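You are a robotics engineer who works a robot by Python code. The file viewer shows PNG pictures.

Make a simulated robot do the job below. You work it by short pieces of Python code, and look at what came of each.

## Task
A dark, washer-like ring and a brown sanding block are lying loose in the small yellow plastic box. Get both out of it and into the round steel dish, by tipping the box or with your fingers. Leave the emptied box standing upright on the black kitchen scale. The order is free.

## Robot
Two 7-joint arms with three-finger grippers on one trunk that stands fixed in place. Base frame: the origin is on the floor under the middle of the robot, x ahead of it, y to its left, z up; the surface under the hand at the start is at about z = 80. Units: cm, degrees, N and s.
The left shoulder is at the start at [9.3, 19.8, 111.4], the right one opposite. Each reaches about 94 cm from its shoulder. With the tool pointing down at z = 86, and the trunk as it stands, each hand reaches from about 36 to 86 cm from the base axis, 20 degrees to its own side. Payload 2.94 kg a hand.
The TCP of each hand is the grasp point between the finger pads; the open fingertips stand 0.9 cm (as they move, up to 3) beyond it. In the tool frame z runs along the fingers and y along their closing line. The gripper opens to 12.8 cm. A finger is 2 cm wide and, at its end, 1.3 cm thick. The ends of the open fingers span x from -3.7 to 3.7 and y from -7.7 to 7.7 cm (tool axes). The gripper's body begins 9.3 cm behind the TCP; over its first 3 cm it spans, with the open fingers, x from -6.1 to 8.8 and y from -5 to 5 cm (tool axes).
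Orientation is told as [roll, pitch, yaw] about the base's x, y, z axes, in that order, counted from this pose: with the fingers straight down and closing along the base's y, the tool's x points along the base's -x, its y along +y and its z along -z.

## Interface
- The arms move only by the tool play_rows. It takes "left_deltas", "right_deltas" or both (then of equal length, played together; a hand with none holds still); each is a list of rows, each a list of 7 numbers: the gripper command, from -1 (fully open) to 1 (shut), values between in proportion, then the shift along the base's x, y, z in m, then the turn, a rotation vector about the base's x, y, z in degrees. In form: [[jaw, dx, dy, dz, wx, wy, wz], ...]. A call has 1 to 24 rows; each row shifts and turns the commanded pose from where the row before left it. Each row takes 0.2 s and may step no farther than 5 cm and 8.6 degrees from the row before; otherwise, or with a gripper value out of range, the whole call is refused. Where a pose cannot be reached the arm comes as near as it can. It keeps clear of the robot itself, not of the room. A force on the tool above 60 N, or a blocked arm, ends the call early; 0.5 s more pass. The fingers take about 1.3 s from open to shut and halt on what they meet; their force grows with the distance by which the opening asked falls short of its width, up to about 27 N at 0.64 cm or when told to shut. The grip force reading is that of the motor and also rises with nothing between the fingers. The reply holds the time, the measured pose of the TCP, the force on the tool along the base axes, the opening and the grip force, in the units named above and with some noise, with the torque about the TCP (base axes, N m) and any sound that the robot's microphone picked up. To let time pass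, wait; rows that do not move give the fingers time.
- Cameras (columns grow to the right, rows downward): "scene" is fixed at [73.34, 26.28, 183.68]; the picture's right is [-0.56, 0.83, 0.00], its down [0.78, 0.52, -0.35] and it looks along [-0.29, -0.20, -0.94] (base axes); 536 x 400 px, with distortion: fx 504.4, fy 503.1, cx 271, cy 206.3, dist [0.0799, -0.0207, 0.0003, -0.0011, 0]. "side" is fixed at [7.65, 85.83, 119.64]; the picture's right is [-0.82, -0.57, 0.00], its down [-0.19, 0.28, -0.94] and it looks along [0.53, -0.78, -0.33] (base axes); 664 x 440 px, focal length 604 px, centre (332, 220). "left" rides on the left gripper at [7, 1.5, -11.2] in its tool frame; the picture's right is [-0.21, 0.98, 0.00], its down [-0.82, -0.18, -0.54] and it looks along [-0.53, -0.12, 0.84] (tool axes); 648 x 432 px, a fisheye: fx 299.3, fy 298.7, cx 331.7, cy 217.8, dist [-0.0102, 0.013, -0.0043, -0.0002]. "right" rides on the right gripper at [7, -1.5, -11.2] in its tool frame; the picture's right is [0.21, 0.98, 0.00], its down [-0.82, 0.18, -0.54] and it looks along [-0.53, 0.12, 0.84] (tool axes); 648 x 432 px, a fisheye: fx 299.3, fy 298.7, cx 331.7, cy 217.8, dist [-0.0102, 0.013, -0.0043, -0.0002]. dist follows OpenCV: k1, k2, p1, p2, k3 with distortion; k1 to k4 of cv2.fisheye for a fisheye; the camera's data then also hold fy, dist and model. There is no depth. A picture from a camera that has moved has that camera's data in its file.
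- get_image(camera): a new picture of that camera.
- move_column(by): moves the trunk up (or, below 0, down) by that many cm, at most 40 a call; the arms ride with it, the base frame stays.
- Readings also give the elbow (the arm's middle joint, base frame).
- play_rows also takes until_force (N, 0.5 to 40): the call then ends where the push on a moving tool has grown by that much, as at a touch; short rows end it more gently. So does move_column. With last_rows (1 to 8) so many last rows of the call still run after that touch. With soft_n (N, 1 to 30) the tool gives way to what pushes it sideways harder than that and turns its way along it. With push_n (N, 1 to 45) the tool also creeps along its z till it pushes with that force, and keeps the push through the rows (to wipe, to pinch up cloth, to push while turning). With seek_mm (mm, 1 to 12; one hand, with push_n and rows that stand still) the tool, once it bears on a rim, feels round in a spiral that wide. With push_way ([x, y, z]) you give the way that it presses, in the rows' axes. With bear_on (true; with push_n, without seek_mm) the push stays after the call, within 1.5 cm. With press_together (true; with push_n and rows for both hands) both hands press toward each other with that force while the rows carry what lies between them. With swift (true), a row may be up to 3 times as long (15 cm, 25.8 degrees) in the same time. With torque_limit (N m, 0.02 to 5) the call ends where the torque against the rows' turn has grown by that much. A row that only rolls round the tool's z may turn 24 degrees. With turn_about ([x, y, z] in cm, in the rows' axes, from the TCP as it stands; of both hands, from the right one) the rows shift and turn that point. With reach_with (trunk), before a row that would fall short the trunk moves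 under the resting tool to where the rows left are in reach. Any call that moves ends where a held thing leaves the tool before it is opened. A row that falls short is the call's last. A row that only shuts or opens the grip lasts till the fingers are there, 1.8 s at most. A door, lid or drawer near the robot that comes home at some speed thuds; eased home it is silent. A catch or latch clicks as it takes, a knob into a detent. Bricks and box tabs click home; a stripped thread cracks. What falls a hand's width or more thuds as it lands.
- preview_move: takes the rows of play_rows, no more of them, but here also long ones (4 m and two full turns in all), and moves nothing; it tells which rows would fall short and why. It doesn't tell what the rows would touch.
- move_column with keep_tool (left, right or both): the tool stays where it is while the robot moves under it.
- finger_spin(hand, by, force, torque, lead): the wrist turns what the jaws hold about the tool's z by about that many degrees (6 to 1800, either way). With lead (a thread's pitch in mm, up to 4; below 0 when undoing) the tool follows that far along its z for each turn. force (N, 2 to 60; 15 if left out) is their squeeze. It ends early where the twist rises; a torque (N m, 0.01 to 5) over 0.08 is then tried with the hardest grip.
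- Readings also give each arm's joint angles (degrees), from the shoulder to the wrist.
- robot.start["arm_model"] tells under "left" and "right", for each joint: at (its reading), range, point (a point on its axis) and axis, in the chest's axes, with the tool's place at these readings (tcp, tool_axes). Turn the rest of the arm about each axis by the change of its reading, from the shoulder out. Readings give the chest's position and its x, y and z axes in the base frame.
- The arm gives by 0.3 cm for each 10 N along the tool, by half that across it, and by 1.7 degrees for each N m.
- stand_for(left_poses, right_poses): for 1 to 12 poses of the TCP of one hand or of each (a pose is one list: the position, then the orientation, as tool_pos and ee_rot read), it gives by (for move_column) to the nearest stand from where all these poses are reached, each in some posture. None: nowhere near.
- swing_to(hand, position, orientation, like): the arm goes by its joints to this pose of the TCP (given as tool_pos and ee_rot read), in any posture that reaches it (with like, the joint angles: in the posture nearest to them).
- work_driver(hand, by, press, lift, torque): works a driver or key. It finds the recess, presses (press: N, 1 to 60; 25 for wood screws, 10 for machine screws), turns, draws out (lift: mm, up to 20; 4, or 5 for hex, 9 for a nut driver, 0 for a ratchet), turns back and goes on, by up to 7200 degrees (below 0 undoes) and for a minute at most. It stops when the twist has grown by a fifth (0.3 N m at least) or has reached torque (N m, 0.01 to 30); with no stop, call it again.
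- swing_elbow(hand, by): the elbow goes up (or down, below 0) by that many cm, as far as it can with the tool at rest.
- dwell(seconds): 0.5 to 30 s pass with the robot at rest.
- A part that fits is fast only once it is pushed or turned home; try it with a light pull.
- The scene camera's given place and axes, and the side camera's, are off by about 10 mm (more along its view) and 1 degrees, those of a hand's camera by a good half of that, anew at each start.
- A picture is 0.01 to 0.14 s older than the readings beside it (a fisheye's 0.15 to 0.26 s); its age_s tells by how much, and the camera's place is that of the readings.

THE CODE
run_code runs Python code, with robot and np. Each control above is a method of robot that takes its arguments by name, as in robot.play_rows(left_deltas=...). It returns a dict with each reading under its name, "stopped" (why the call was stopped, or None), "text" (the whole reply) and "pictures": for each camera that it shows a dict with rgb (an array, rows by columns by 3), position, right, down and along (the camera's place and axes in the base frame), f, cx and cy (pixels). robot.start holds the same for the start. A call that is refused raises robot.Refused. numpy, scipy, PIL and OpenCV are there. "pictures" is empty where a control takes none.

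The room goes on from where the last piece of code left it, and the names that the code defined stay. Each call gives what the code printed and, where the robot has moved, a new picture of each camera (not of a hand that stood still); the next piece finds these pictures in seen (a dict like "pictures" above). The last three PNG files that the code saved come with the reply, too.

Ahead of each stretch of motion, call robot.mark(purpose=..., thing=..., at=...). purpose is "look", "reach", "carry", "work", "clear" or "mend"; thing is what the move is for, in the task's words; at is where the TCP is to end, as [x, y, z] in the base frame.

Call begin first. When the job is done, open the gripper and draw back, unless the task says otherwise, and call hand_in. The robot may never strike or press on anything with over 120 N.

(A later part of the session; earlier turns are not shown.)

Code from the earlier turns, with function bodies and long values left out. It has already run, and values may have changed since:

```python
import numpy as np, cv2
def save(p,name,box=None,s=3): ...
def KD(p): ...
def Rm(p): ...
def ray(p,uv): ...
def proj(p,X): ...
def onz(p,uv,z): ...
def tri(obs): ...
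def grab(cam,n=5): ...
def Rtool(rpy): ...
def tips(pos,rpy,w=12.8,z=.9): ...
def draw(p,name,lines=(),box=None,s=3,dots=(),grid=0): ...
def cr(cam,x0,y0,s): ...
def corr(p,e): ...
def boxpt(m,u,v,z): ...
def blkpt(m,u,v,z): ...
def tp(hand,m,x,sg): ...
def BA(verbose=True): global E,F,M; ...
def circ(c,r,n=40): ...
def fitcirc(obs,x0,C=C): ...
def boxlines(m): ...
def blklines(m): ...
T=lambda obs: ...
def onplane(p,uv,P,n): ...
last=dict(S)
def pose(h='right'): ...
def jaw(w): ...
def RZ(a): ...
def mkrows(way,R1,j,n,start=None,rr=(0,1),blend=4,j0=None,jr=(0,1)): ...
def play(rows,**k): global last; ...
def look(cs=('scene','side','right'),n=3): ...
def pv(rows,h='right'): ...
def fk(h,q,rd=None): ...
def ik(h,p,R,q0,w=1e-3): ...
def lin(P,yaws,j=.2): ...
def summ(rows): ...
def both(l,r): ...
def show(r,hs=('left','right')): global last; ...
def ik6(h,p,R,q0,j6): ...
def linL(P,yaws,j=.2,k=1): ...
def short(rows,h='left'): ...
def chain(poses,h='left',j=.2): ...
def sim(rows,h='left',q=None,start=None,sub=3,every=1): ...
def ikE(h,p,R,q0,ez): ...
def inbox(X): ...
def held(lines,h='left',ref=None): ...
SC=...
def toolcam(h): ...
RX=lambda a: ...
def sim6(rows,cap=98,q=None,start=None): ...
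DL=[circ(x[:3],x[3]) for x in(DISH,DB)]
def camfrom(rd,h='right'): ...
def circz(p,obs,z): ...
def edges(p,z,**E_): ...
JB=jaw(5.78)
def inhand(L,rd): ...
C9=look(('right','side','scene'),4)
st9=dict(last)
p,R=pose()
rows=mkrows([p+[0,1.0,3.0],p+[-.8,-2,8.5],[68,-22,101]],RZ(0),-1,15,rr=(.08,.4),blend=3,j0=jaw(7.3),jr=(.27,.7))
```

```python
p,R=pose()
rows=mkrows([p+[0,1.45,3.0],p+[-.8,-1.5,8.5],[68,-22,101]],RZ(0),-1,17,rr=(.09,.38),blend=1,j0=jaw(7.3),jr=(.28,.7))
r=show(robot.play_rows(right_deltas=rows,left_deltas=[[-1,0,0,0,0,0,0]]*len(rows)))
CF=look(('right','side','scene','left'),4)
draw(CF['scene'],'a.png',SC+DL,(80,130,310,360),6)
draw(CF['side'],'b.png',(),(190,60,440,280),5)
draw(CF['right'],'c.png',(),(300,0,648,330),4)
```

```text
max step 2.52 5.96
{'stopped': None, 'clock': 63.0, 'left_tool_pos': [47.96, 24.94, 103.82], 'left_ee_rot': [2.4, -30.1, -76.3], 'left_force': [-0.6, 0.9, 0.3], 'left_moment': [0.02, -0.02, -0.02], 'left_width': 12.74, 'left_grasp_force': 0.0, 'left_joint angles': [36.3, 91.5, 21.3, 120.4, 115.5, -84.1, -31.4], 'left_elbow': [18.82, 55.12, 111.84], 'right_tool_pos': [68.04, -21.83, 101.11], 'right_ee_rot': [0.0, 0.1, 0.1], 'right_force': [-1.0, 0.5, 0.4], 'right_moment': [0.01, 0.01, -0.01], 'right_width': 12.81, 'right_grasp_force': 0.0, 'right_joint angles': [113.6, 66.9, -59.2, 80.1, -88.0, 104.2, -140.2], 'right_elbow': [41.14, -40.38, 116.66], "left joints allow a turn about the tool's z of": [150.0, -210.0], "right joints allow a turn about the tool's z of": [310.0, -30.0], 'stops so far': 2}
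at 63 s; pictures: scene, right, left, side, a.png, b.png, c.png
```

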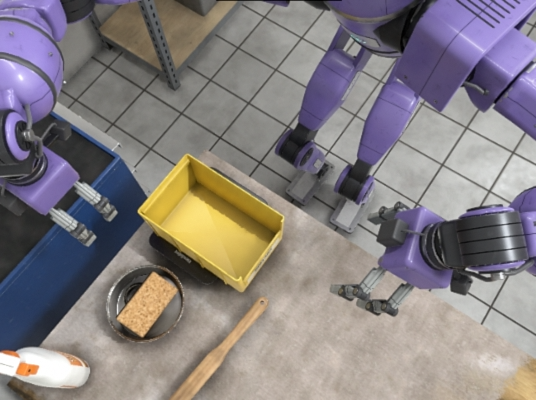

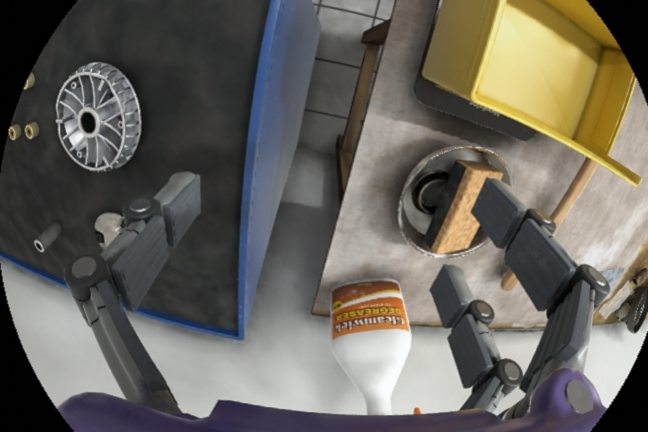

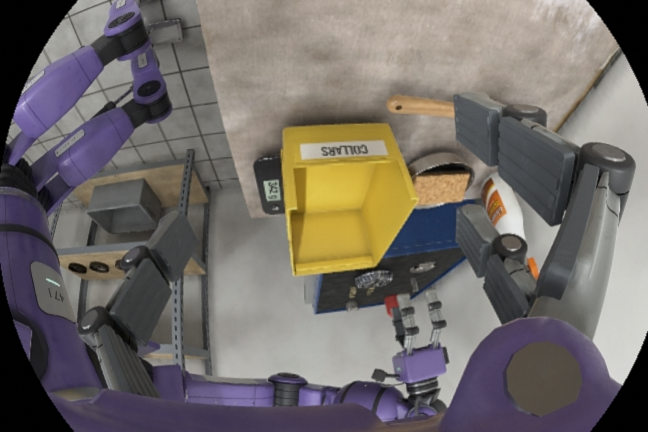

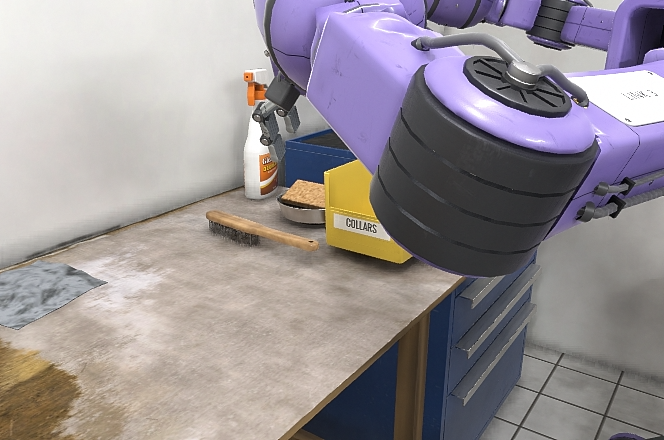

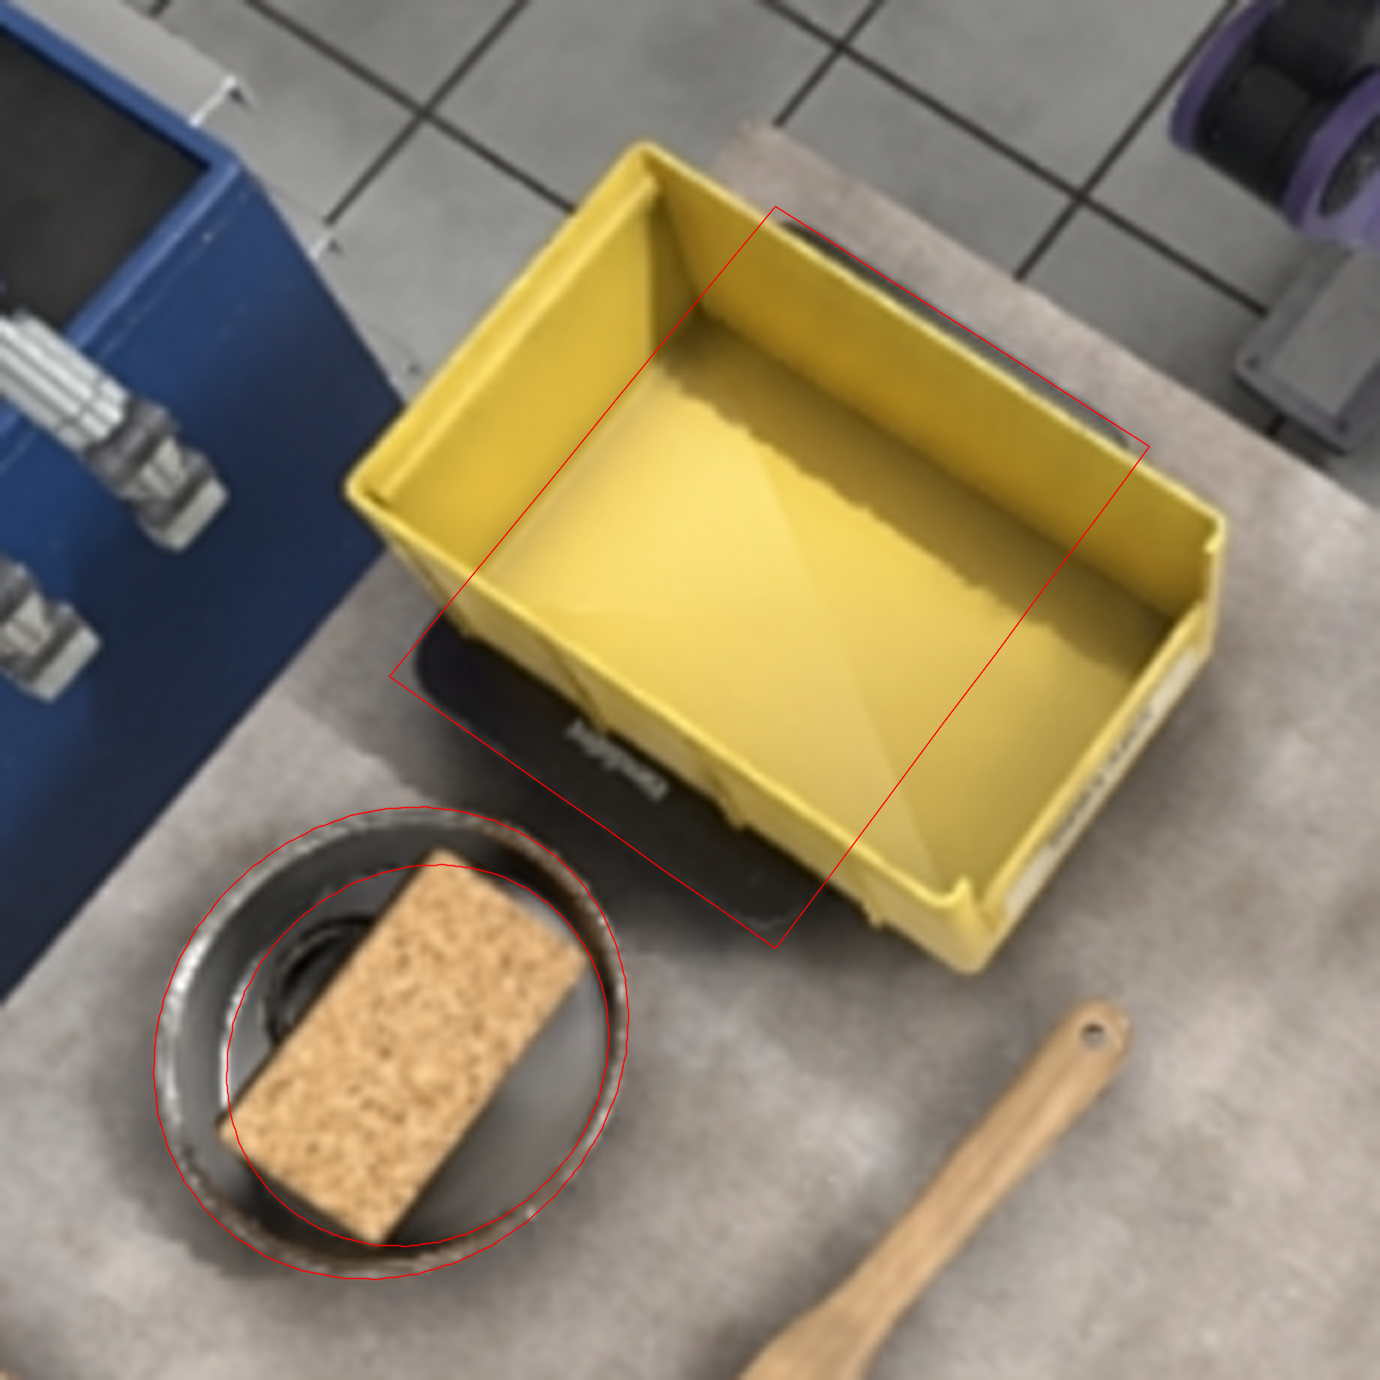

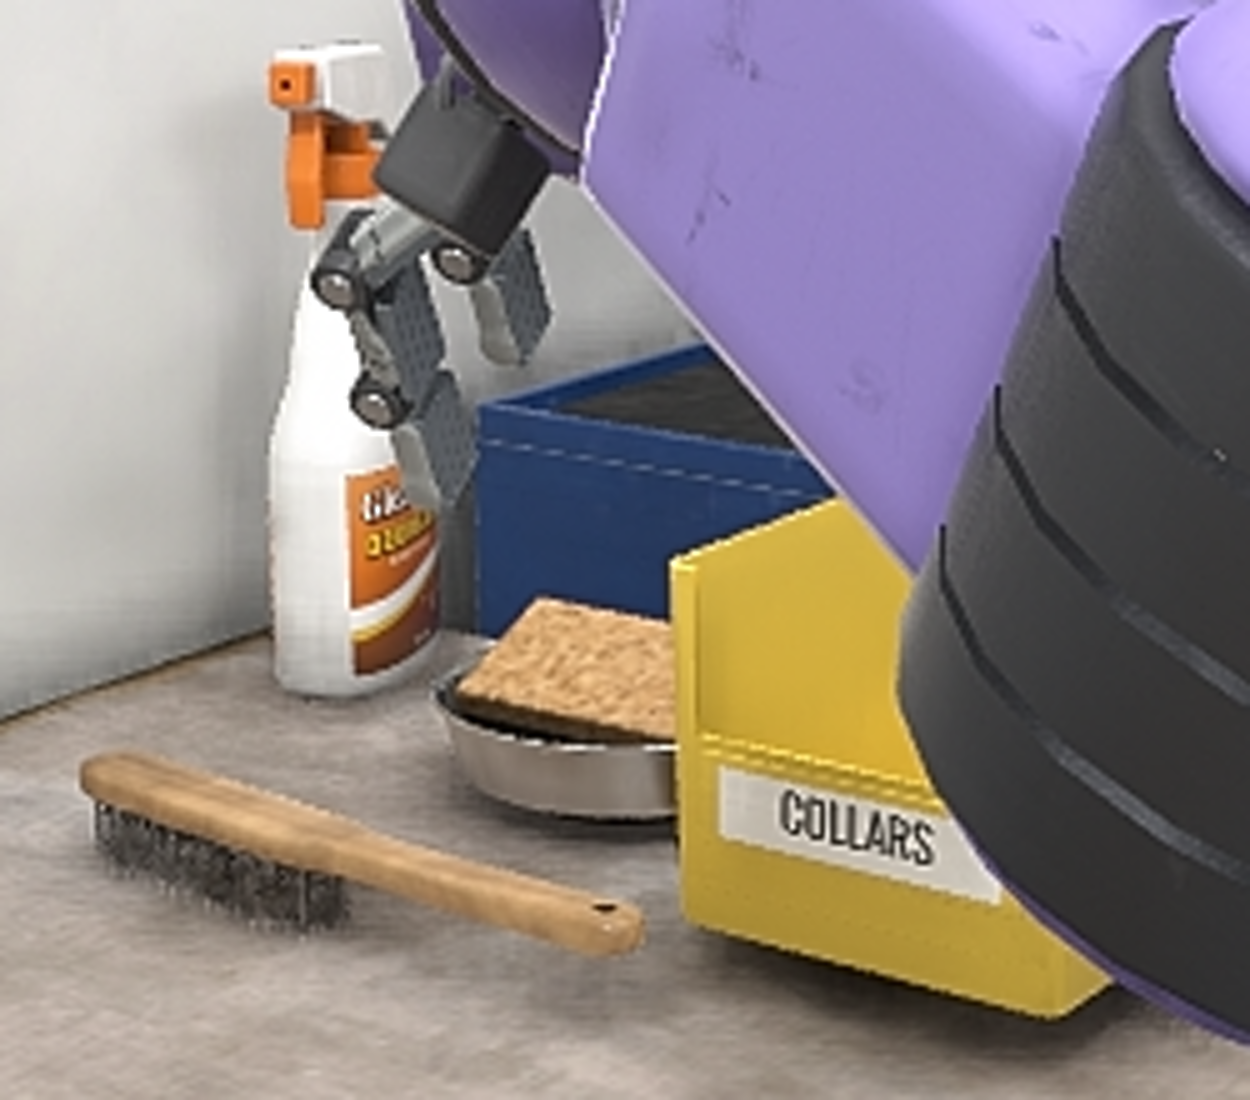

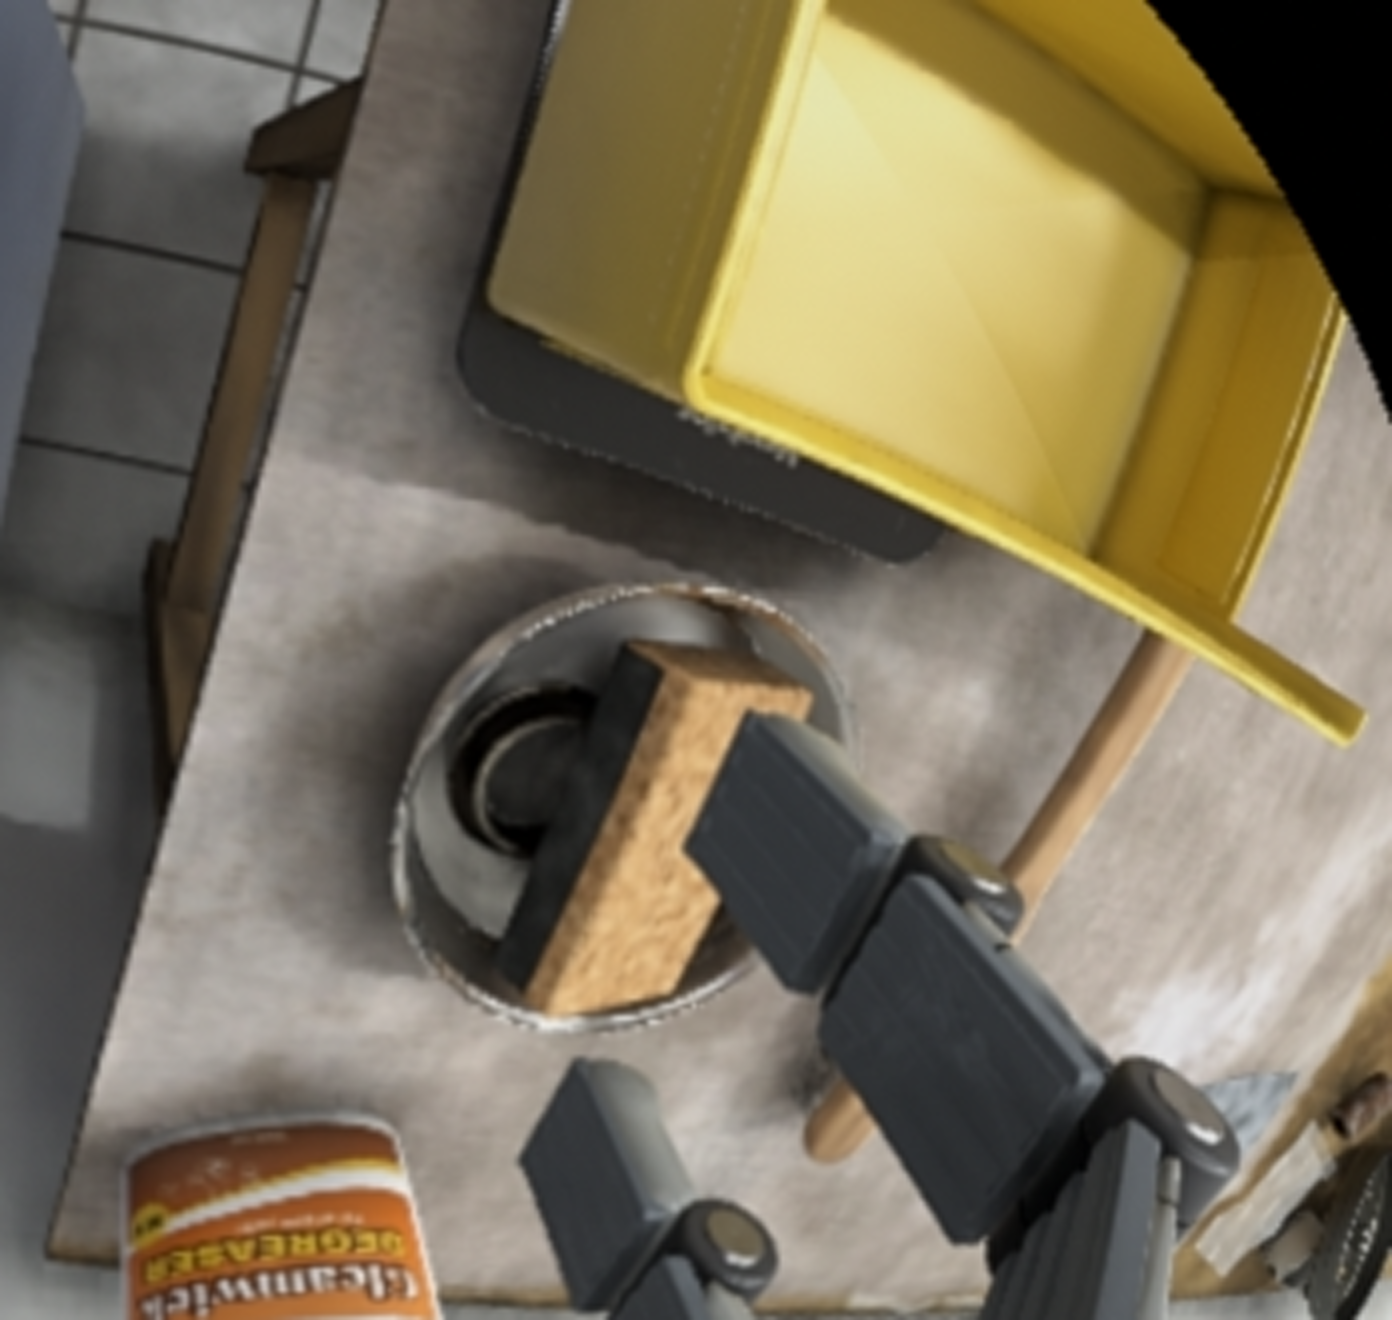

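```python
s6=cr('scene',80,130,6);d5=cr('side',190,60,5);r4=cr('right',300,0,4)
for o in([s6(440,847),r4(690,682)],[s6(592,955),r4(812,690)],[s6(219,1130),d5(535,598),r4(552,1016)],[s6(377,1246),d5(455,689),r4(676,995)]):
    X,e=tri([(CF[c],uv) for c,uv,_ in o]);print(X,e,'r',np.linalg.norm(X[:2]-[73.45,-5.43]).round(2))
import time;time.sleep(2)
CG=look(('scene','left'),4)
d=np.abs(CG['scene']['rgb'].astype(float)-CF['scene']['rgb']).mean(2)
print('change dish',d[265:345,105:188].mean(),d[265:345,105:188].max(),'box',d[150:295,135:290].mean(),'plain table',d[350:395,260:400].mean())
draw(CG['left'],'a.png',(),(240,100,540,290),4)
```

```text
[68.05 -7.46 86.46] [0.13, 0.13] r 5.77
[67.9  -1.88 84.01] [0.13, 0.13] r 6.59
[78.81 -7.09 86.5 ] [0.18, 0.16, 0.06] r 5.61
[78.79 -1.56 84.13] [0.02, 0.11, 0.12] r 6.59
change dish 0.42761044176706825 2.0 box 0.4239228772710419 plain table 0.4334920634920635
at 63 s; pictures: a.png
```

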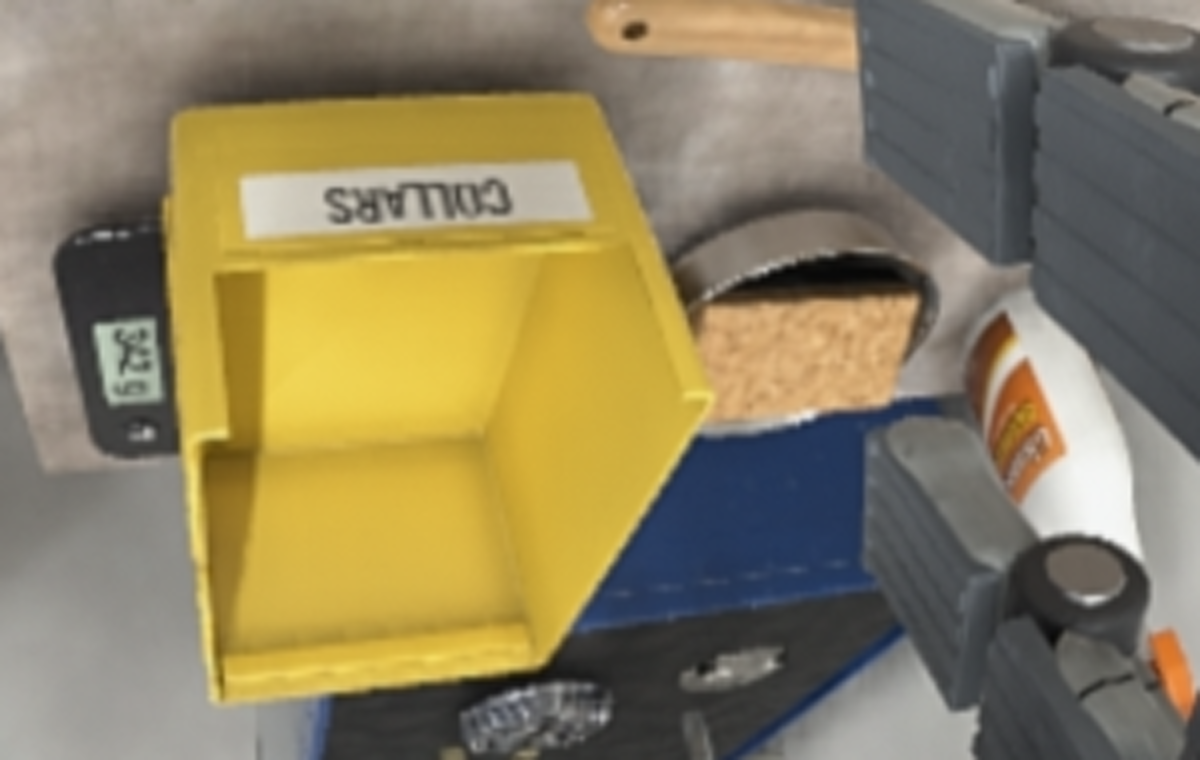

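Request:
hand_in()

```text
Handed in.
```

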